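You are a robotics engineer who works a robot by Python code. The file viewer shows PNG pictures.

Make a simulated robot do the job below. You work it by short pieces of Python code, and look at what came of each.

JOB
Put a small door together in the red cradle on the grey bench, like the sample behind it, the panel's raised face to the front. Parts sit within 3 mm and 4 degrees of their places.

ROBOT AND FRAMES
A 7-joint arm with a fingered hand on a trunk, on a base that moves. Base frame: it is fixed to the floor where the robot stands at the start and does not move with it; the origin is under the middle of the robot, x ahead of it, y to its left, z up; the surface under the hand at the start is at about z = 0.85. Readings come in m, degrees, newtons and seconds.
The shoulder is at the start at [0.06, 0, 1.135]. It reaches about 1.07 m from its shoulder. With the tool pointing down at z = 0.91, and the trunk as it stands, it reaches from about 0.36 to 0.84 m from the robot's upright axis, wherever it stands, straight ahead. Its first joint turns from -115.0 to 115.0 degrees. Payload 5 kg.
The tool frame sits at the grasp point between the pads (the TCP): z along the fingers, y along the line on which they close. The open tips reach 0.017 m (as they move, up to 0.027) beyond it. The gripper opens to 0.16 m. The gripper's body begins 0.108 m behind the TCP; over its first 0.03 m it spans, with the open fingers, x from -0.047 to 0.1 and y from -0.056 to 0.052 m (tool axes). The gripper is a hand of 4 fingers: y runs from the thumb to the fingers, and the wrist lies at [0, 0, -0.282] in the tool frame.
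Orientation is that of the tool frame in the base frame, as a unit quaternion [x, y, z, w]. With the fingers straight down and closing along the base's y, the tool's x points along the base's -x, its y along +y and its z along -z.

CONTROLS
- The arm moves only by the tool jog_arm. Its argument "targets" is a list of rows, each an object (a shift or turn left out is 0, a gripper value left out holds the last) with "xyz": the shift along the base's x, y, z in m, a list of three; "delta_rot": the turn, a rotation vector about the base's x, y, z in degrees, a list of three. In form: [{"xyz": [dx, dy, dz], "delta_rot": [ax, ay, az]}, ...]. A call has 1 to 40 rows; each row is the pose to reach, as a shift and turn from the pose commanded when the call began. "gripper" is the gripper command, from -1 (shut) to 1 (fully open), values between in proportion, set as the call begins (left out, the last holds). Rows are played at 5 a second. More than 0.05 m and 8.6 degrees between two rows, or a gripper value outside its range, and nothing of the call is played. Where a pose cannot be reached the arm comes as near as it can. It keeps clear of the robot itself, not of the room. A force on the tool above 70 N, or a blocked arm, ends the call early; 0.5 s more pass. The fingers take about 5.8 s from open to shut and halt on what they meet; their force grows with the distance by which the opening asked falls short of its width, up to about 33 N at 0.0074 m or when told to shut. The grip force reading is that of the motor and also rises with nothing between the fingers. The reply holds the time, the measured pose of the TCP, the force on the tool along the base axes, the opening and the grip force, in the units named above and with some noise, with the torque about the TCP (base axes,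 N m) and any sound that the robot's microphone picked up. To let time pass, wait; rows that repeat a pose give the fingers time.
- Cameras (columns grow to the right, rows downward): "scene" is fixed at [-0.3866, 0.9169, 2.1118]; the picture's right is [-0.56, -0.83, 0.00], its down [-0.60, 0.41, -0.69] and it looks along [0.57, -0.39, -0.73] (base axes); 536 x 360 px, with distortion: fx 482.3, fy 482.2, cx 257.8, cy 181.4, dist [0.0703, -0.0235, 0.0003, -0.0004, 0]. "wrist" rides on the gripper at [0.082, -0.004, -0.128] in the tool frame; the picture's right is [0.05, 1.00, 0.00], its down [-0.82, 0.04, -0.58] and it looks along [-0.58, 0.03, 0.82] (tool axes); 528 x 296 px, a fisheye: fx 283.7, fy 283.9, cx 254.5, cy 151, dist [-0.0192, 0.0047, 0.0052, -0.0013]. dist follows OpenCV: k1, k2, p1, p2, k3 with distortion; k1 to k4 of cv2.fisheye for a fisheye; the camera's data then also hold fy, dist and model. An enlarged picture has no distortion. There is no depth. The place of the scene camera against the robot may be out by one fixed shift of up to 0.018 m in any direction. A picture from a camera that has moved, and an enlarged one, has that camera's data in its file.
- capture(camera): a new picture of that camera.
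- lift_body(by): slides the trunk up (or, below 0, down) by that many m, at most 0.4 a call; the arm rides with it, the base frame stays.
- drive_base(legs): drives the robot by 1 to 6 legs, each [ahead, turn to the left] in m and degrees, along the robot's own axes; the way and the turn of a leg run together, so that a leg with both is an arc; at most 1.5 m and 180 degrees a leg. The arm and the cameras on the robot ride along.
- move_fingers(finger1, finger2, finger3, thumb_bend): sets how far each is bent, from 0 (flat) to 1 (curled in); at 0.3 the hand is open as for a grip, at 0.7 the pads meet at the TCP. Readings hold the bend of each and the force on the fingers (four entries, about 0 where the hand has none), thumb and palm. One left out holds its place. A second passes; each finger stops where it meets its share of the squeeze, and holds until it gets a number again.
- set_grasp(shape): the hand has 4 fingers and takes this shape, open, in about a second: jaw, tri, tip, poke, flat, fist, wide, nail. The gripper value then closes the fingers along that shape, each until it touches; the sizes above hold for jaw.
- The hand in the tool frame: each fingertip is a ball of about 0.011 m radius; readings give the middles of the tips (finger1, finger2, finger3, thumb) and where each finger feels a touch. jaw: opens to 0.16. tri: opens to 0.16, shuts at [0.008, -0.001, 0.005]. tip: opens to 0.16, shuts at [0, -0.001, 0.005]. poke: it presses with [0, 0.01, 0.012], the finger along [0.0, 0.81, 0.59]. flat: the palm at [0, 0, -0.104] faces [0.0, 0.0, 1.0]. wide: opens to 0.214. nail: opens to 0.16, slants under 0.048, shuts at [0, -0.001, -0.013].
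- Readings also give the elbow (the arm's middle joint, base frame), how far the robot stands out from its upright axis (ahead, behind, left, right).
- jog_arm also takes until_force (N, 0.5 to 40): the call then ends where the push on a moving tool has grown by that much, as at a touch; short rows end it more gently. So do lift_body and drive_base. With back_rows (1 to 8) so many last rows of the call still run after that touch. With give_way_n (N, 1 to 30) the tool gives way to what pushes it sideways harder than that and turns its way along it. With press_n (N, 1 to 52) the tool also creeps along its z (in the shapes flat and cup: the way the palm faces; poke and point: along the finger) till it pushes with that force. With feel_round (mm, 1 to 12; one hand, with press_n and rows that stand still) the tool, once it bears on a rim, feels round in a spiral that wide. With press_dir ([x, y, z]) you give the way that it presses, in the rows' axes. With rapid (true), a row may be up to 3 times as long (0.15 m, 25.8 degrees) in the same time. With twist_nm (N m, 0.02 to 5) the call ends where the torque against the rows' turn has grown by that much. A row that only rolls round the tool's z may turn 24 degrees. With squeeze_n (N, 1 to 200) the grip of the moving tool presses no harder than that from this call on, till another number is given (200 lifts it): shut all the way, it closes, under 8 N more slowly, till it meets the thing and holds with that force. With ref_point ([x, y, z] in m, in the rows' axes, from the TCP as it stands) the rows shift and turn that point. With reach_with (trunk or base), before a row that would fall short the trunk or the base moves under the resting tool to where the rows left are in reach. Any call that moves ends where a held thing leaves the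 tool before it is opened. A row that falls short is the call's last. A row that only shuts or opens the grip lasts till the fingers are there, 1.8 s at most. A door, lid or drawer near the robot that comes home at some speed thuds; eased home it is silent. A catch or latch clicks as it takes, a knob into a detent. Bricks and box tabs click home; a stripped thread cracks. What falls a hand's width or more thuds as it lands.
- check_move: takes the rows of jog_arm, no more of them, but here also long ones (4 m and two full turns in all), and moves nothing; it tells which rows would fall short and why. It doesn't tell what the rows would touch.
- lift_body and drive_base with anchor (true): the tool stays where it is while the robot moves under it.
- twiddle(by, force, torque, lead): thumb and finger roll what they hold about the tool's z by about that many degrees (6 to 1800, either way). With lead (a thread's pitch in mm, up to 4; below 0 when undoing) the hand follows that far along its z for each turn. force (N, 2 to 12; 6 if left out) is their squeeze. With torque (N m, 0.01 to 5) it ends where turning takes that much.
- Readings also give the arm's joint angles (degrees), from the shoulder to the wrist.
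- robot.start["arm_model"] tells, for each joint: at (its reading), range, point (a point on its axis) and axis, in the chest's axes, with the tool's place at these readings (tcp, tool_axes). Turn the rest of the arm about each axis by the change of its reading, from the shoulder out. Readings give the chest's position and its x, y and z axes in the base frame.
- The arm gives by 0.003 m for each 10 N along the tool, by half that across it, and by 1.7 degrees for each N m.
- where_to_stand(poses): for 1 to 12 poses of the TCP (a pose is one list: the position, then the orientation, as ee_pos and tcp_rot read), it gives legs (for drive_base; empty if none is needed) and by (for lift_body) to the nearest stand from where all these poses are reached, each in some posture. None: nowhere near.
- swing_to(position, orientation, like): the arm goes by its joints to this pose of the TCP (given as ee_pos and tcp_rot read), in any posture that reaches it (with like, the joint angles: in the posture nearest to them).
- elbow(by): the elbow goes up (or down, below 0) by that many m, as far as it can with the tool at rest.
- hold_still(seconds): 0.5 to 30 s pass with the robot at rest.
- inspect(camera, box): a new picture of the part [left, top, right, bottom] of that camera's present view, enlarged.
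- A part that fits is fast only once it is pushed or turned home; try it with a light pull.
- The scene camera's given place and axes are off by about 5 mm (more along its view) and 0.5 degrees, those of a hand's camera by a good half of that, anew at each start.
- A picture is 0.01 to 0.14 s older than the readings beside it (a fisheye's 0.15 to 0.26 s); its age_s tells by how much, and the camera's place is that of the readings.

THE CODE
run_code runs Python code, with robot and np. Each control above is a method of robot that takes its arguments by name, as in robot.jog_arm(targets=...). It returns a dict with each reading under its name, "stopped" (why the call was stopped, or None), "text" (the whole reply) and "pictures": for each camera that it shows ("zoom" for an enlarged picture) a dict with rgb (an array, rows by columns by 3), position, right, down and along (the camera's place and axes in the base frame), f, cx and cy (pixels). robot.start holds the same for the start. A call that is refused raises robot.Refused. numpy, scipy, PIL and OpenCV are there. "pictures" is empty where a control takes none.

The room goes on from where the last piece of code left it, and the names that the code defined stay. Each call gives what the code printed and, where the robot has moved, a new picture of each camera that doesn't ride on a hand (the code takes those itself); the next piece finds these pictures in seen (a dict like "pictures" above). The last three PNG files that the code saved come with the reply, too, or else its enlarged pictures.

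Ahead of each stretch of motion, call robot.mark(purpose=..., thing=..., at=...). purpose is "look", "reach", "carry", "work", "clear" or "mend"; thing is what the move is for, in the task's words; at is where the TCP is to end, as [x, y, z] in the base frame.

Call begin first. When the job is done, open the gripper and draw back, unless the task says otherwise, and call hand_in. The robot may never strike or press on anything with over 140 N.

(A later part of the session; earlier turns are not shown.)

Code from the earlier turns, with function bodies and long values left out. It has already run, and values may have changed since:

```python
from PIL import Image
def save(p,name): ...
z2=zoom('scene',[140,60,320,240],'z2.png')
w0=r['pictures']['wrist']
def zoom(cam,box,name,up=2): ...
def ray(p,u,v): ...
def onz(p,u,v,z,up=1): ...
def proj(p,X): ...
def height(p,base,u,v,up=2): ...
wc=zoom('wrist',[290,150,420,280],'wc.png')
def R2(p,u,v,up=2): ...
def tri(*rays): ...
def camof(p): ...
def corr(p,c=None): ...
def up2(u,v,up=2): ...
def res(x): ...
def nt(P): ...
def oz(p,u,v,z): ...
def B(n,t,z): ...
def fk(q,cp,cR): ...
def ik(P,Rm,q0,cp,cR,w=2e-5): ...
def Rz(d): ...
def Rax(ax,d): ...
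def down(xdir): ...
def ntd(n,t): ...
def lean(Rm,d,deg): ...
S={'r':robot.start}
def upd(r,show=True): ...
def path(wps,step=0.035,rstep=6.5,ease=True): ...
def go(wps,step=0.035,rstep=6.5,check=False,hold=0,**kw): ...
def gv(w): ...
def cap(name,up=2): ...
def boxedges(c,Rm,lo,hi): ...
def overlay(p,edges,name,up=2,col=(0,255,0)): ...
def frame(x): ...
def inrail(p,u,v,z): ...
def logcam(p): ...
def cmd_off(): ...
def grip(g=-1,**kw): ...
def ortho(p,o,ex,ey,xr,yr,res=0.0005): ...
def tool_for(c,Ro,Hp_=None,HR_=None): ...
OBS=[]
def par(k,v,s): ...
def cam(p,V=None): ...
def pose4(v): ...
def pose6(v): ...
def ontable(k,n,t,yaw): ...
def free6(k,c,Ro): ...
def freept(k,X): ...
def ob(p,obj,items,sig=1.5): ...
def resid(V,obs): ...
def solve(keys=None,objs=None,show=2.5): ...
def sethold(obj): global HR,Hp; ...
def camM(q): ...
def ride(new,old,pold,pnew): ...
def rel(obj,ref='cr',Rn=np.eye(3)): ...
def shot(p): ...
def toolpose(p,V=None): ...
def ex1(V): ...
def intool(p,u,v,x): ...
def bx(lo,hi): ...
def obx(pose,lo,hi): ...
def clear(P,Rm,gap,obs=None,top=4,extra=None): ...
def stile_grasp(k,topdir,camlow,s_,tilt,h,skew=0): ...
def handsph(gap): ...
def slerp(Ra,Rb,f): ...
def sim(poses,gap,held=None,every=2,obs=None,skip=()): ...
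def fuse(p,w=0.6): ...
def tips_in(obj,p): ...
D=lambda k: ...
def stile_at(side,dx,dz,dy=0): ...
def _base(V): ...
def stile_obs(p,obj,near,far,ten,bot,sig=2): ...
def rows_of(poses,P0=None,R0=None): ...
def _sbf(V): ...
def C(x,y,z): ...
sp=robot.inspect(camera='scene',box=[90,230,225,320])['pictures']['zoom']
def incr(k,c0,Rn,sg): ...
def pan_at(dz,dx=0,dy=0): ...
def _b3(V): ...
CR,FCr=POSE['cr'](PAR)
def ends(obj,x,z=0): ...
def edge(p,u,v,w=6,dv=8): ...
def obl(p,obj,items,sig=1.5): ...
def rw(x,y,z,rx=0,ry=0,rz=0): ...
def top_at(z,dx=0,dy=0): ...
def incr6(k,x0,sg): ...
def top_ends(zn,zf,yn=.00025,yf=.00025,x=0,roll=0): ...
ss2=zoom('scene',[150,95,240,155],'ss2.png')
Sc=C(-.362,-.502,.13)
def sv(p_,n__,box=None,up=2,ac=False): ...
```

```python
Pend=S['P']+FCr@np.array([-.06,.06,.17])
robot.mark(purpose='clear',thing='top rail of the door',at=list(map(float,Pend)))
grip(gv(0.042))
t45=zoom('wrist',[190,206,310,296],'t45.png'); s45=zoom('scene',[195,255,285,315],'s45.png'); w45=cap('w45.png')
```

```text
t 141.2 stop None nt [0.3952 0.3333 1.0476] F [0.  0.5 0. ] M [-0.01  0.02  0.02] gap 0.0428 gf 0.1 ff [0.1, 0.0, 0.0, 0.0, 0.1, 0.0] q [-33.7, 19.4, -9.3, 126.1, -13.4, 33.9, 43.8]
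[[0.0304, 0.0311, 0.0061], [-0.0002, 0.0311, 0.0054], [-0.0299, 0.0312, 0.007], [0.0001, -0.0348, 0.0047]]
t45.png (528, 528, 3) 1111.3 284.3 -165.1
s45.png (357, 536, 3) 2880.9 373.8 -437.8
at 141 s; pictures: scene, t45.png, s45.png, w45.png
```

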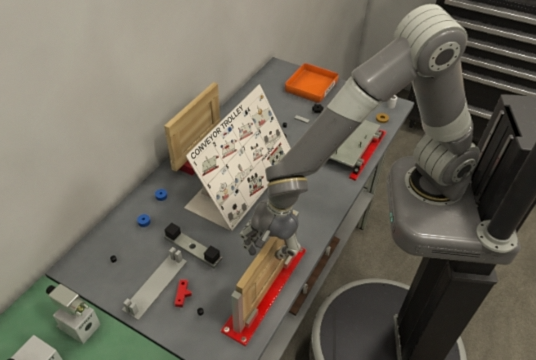

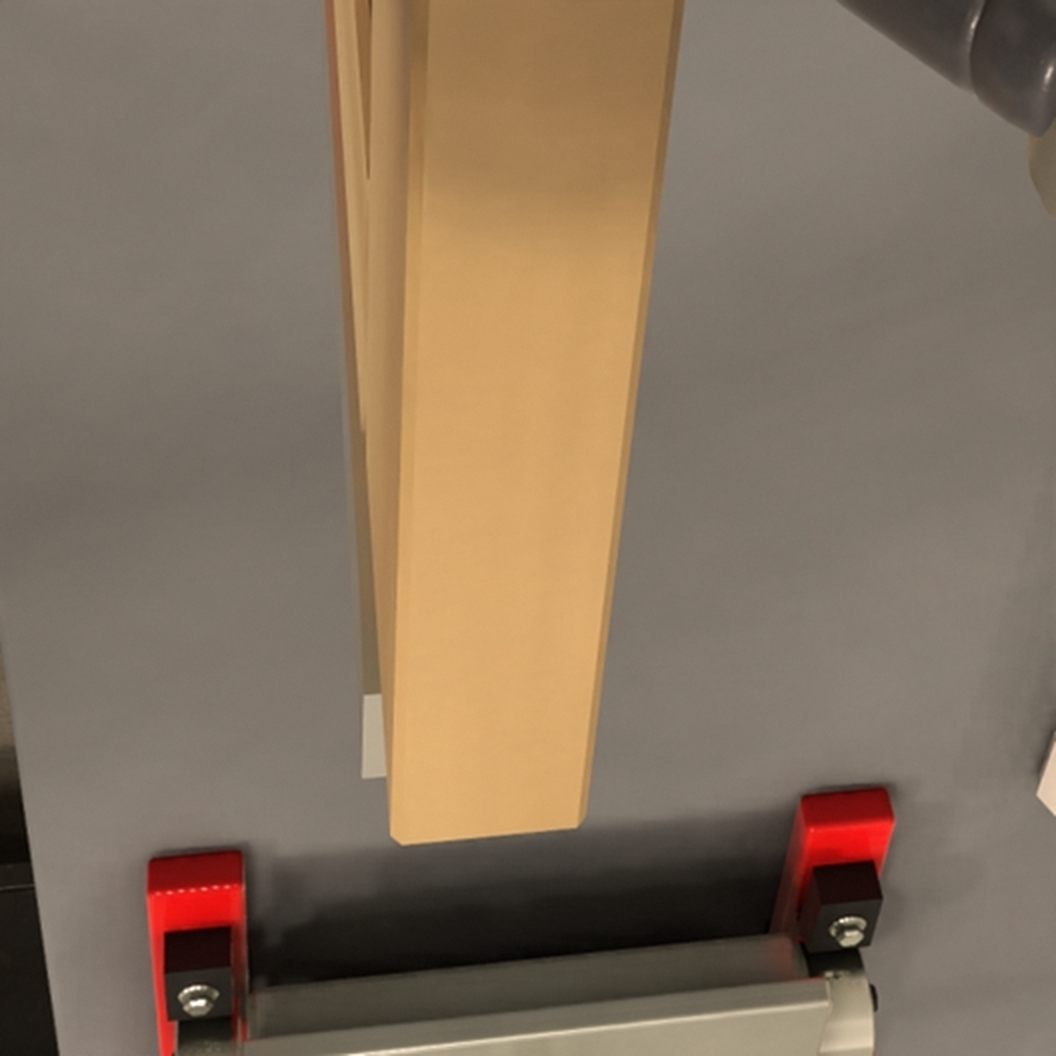

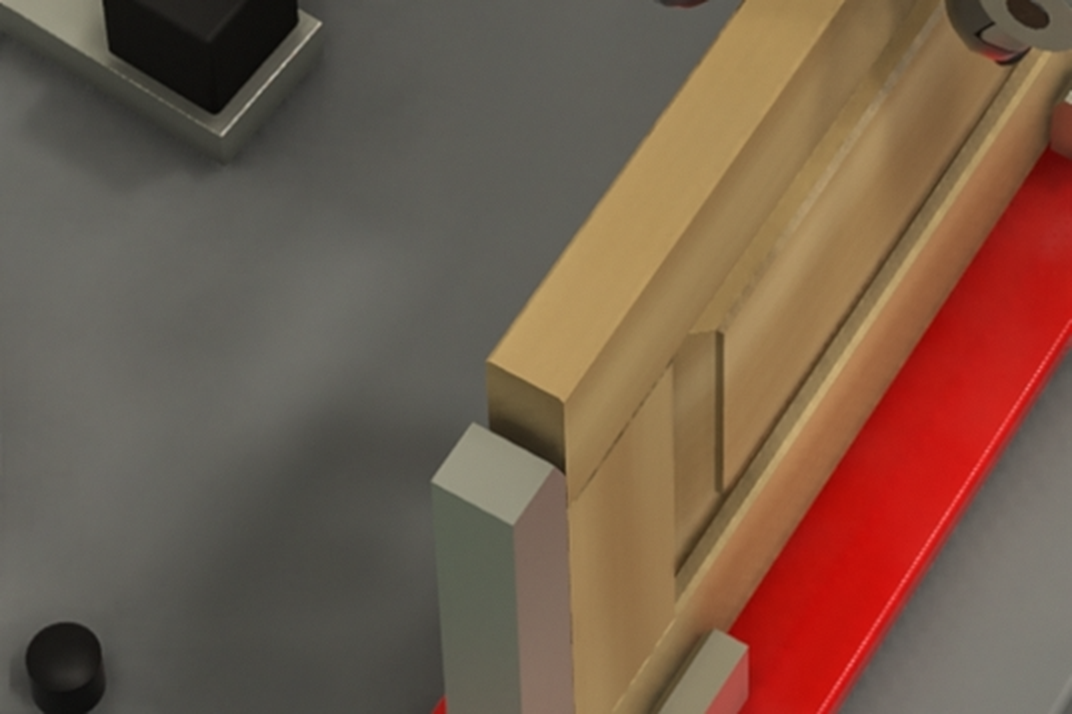

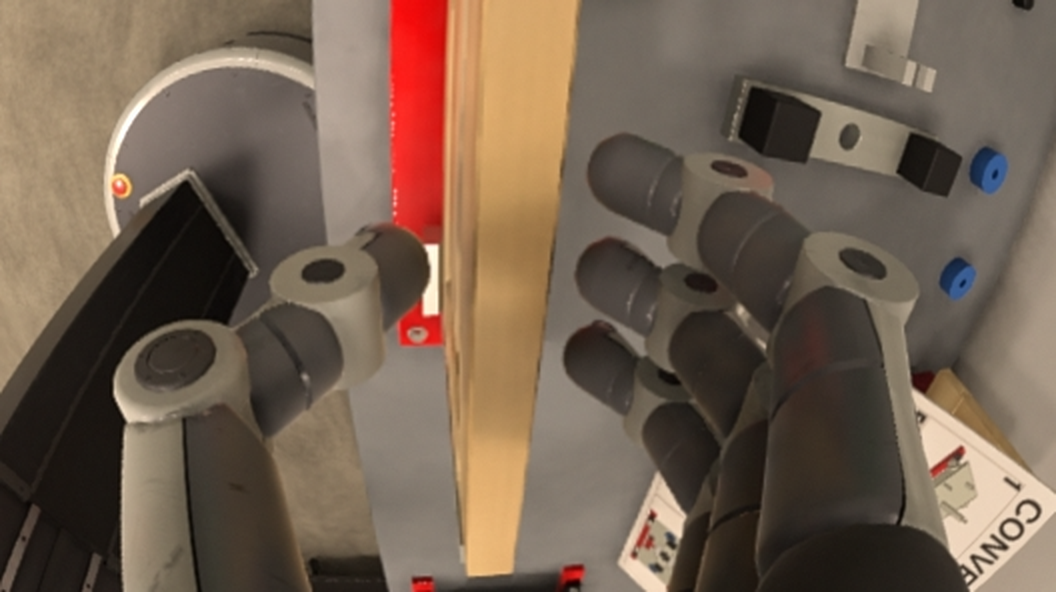

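```python
wps=[(S['P']+[0,0,.03],S['R']),(S['P']+[0,0,.065],S['R']),(Pend,S['R'])]
ck_=robot.check_move(targets=rows_of(path(wps,.03))); print(ck_['text'])
if 'short' not in ck_['text'] or 'no row' in ck_['text'].lower() or 'none' in ck_['text'].lower():
    r=go(wps,step=.03,gripper=1)
    s46=zoom('scene',[205,200,325,350],'s46.png'); w46=cap('w46.png'); s46b=zoom('scene',[245,205,335,265],'s46b.png')
```

```text
every row is in reach
fingertips at the last pose, as now bent (base frame): [[0.201, 0.431, 1.211], [0.214, 0.404, 1.211], [0.227, 0.377, 1.21], [0.156, 0.376, 1.205]]
t 143.6 stop None nt [0.3334 0.2748 1.2133] F [-0.3 -0.2 -0.4] M [-0.02 -0.01 -0.02] gap 0.1586 gf 0.0 ff [0.0, 0.0, 0.0, 0.0, 0.0, 0.0] q [-35.2, -8.8, -8.0, 130.1, -25.3, 63.0, 38.2]
  err mm [-1.8  1.5 -3.8] deg [0.06 0.31 0.1 ]
s46.png (357, 536, 3) 1159.3 250.7 -44.8
s46b.png (357, 536, 3) 2875.7 76.2 -140.5
at 144 s; pictures: scene, s46.png, w46.png, s46b.png
```

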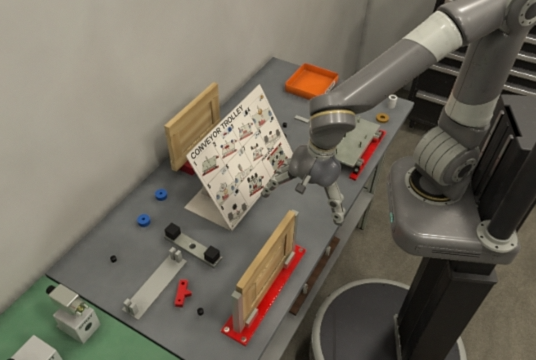

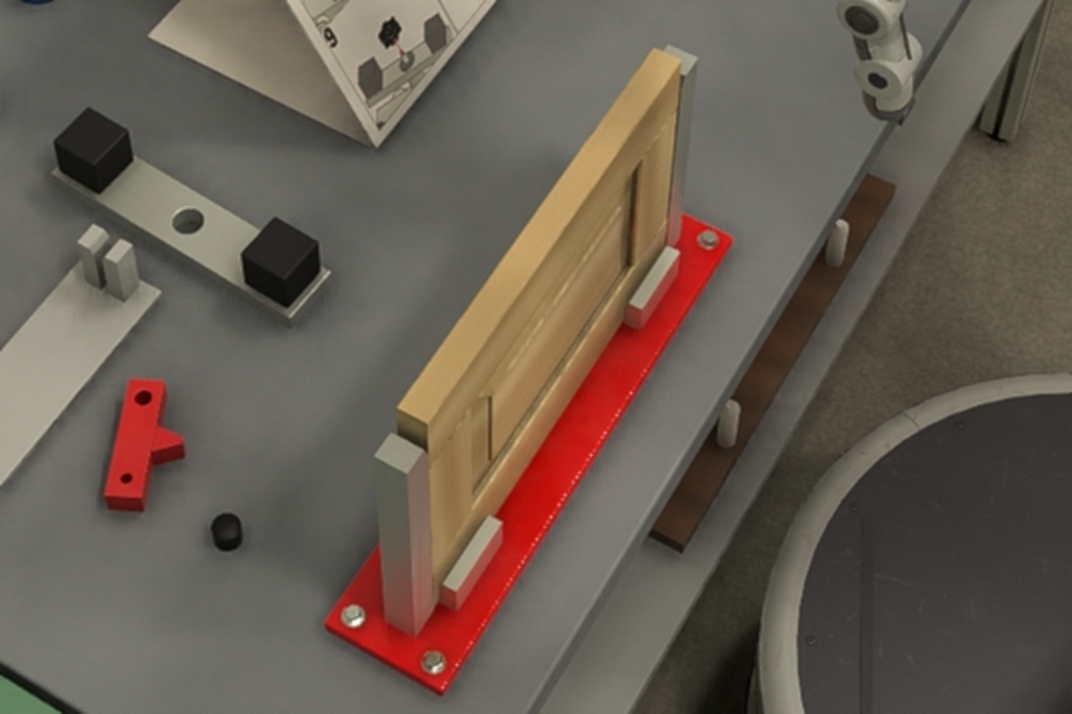

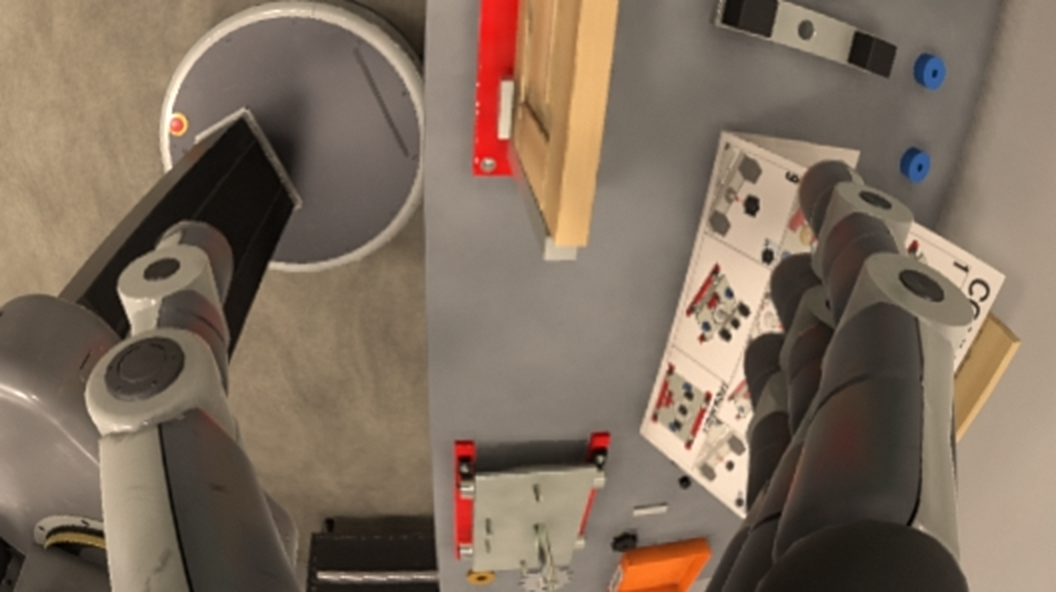

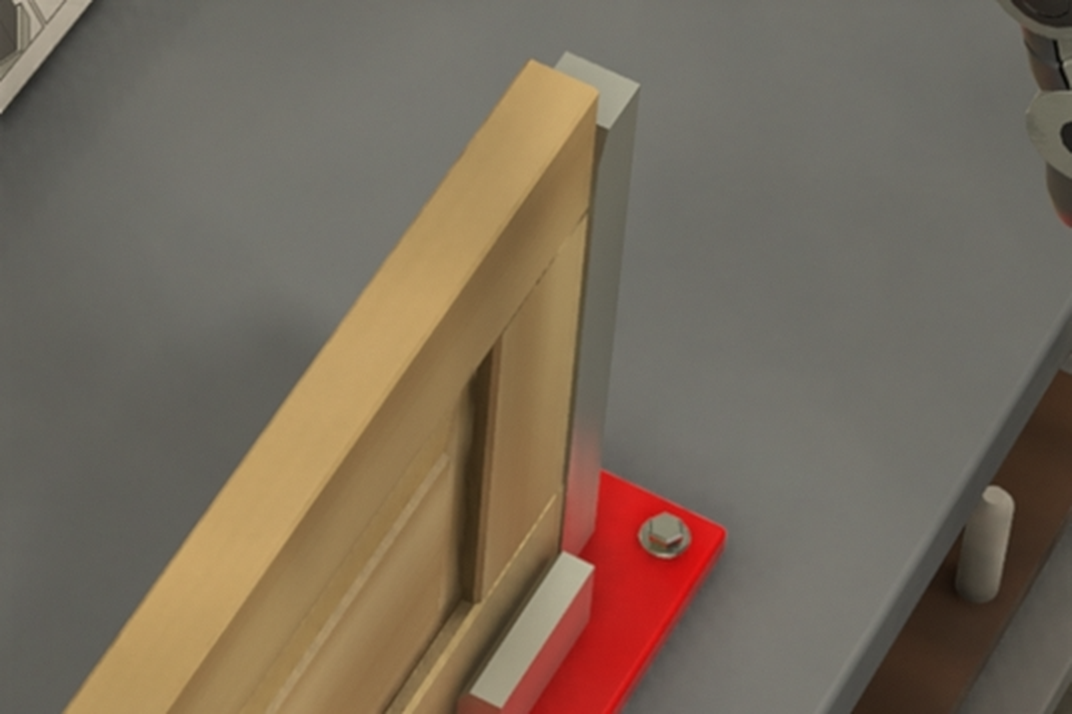

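```python
from PIL import ImageDraw
s46c=zoom('scene',[205,262,295,337],'tmp.png'); t46=zoom('wrist',[230,45,320,135],'t46.png')
def pj(p_,X_):
    q_=cam(p_);c_=np.stack([q_['right'],q_['down'],q_['along']])@(X_-q_['position']);return tuple((q_['f']*c_[:2]/c_[2]+[q_['cx'],q_['cy']])*2+.5)
def ony(p_,u_,v_,ax,val):
    q_=cam(p_);a_=up2(u_,v_);d_=FCr.T@(np.array(q_['right'])*(a_[0]-q_['cx'])/q_['f']+np.array(q_['down'])*(a_[1]-q_['cy'])/q_['f']+q_['along']);o_=FCr.T@(q_['position']-CR)
    return ((o_+d_*(val-o_[ax])/d_[ax])*1000).round(1)
print('far top front',ony(s46b,598,93,2,.1995),'back',ony(s46b,531,59,2,.1995),'near',ony(s45,564,403,2,.1995),ony(s45,487,360,2,.1995))
print('joints',ony(s46b,588,212,1,.0090),ony(s46b,557,492,1,.0095),ony(s46b,502,333,1,.009),ony(s46b,481,601,1,.0095))
for p_,n__ in [(s46b,'o1.png'),(s46c,'o2.png')]:
    im=Image.fromarray(p_['rgb'].astype('uint8'));im=im.resize((im.width*2,im.height*2),Image.LANCZOS);dr=ImageDraw.Draw(im)
    pts=[(s_*x_,.0095,z_) for s_ in(1,-1) for x_,z_ in[(.14,.2),(.14,.155),(.14,.045),(.095,.155),(.095,.045)]]+[(s_*.14,-.0095,.2) for s_ in(1,-1)]+[(s_*(D('Pw')-D('b2')),D('fy'),.1+t_*(D('Ph')/2-D('b2'))) for s_ in(1,-1) for t_ in(1,-1)]
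    for q_ in pts:
        u_,v_=pj(p_,C(*q_));dr.ellipse([u_-3,v_-3,u_+3,v_+3],outline=(0,0,255))
    im.save(n__)
```

```text
tmp.png (357, 536, 3) 2323.7 305.4 -387.3
t46.png (528, 528, 3) 1531.4 143.4 614.2
far top front [-139.3    8.6  199.5] back [-140.3   -9.7  199.5] near [140.2   9.8 199.5] [139.8  -9.2 199.5]
joints [-139.2    9.   155.2] [-135.4    9.5   46.3] [-95.7   9.  156.6] [-94.9   9.5  48.5]
at 144 s; pictures: t46.png, o1.png, o2.png
```

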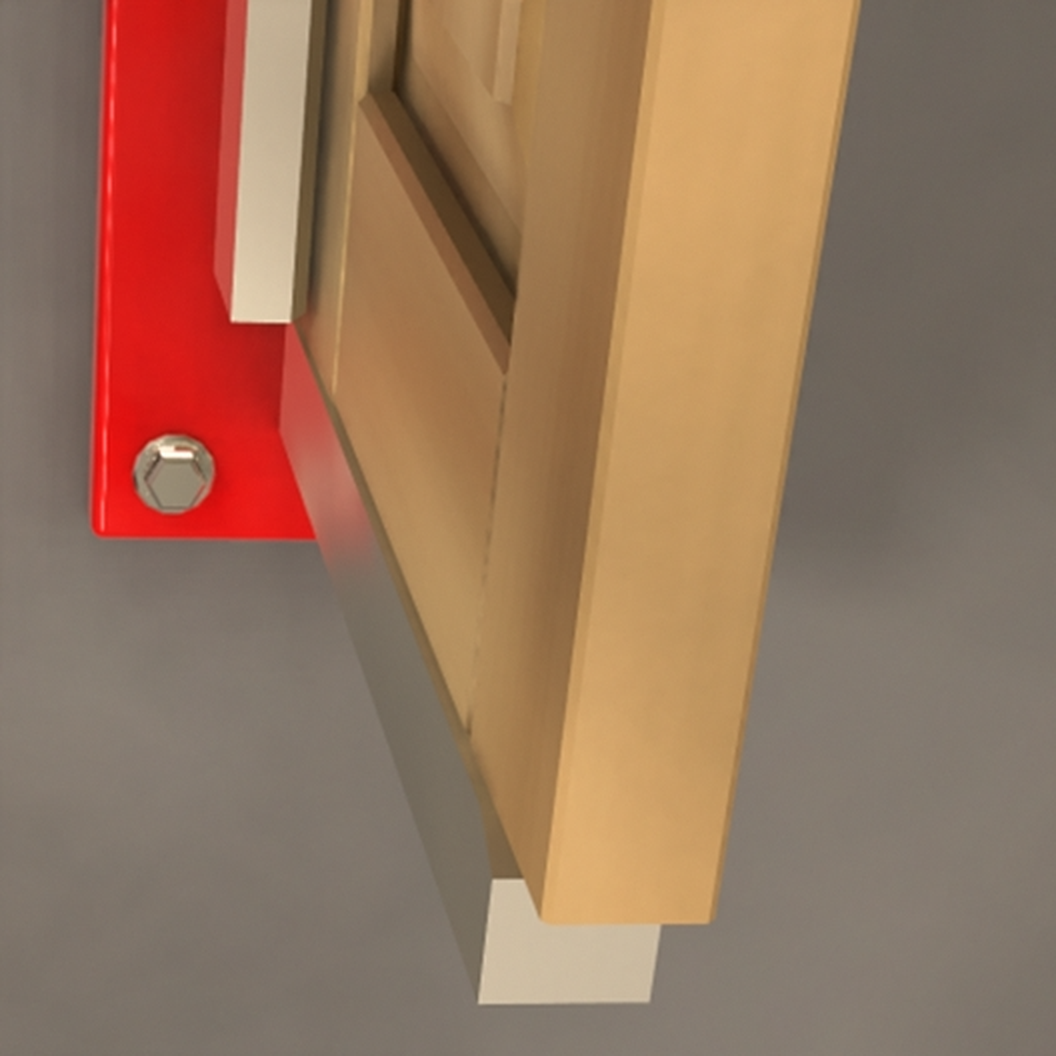

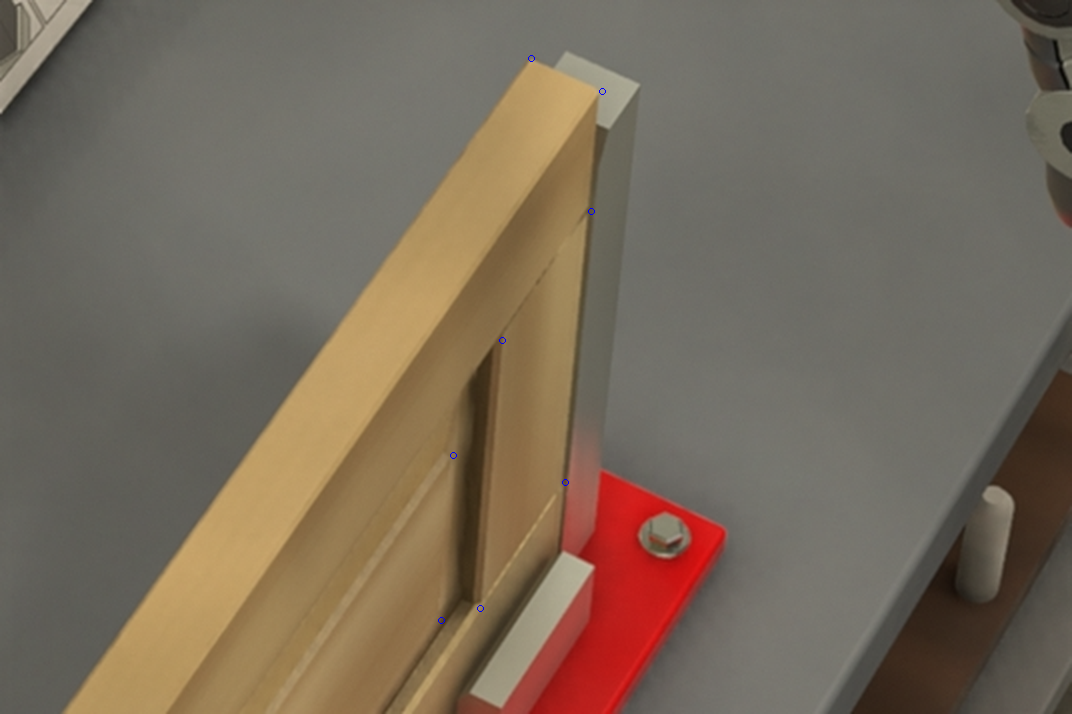

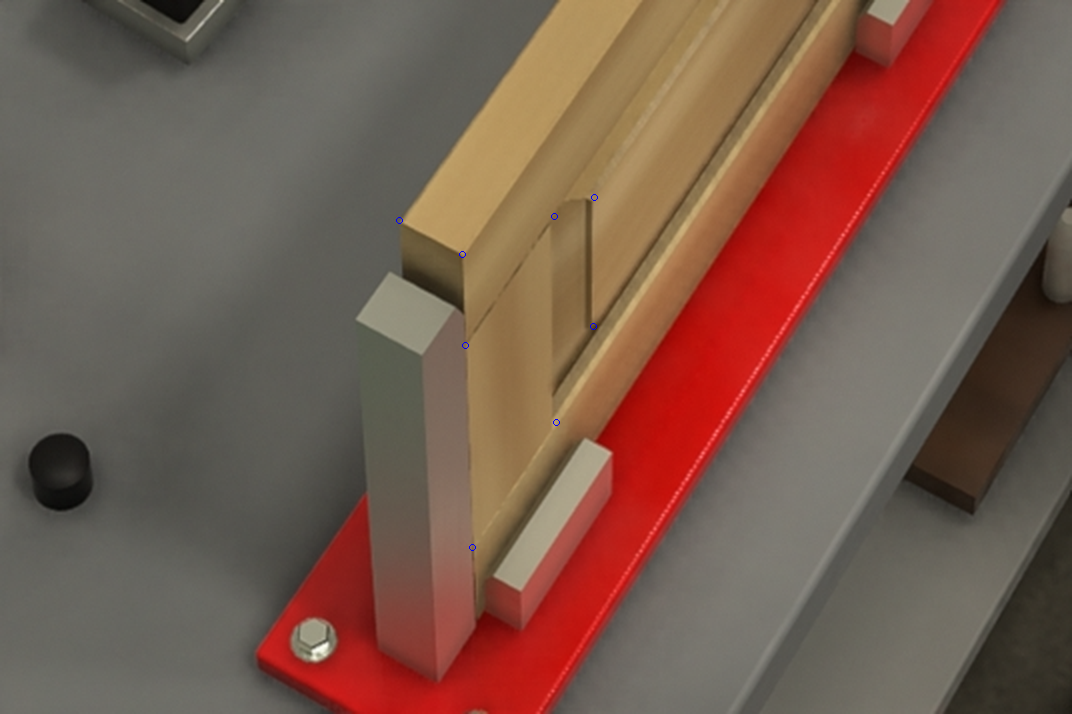

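Request:
hand_in()

```text
Handed in.
```

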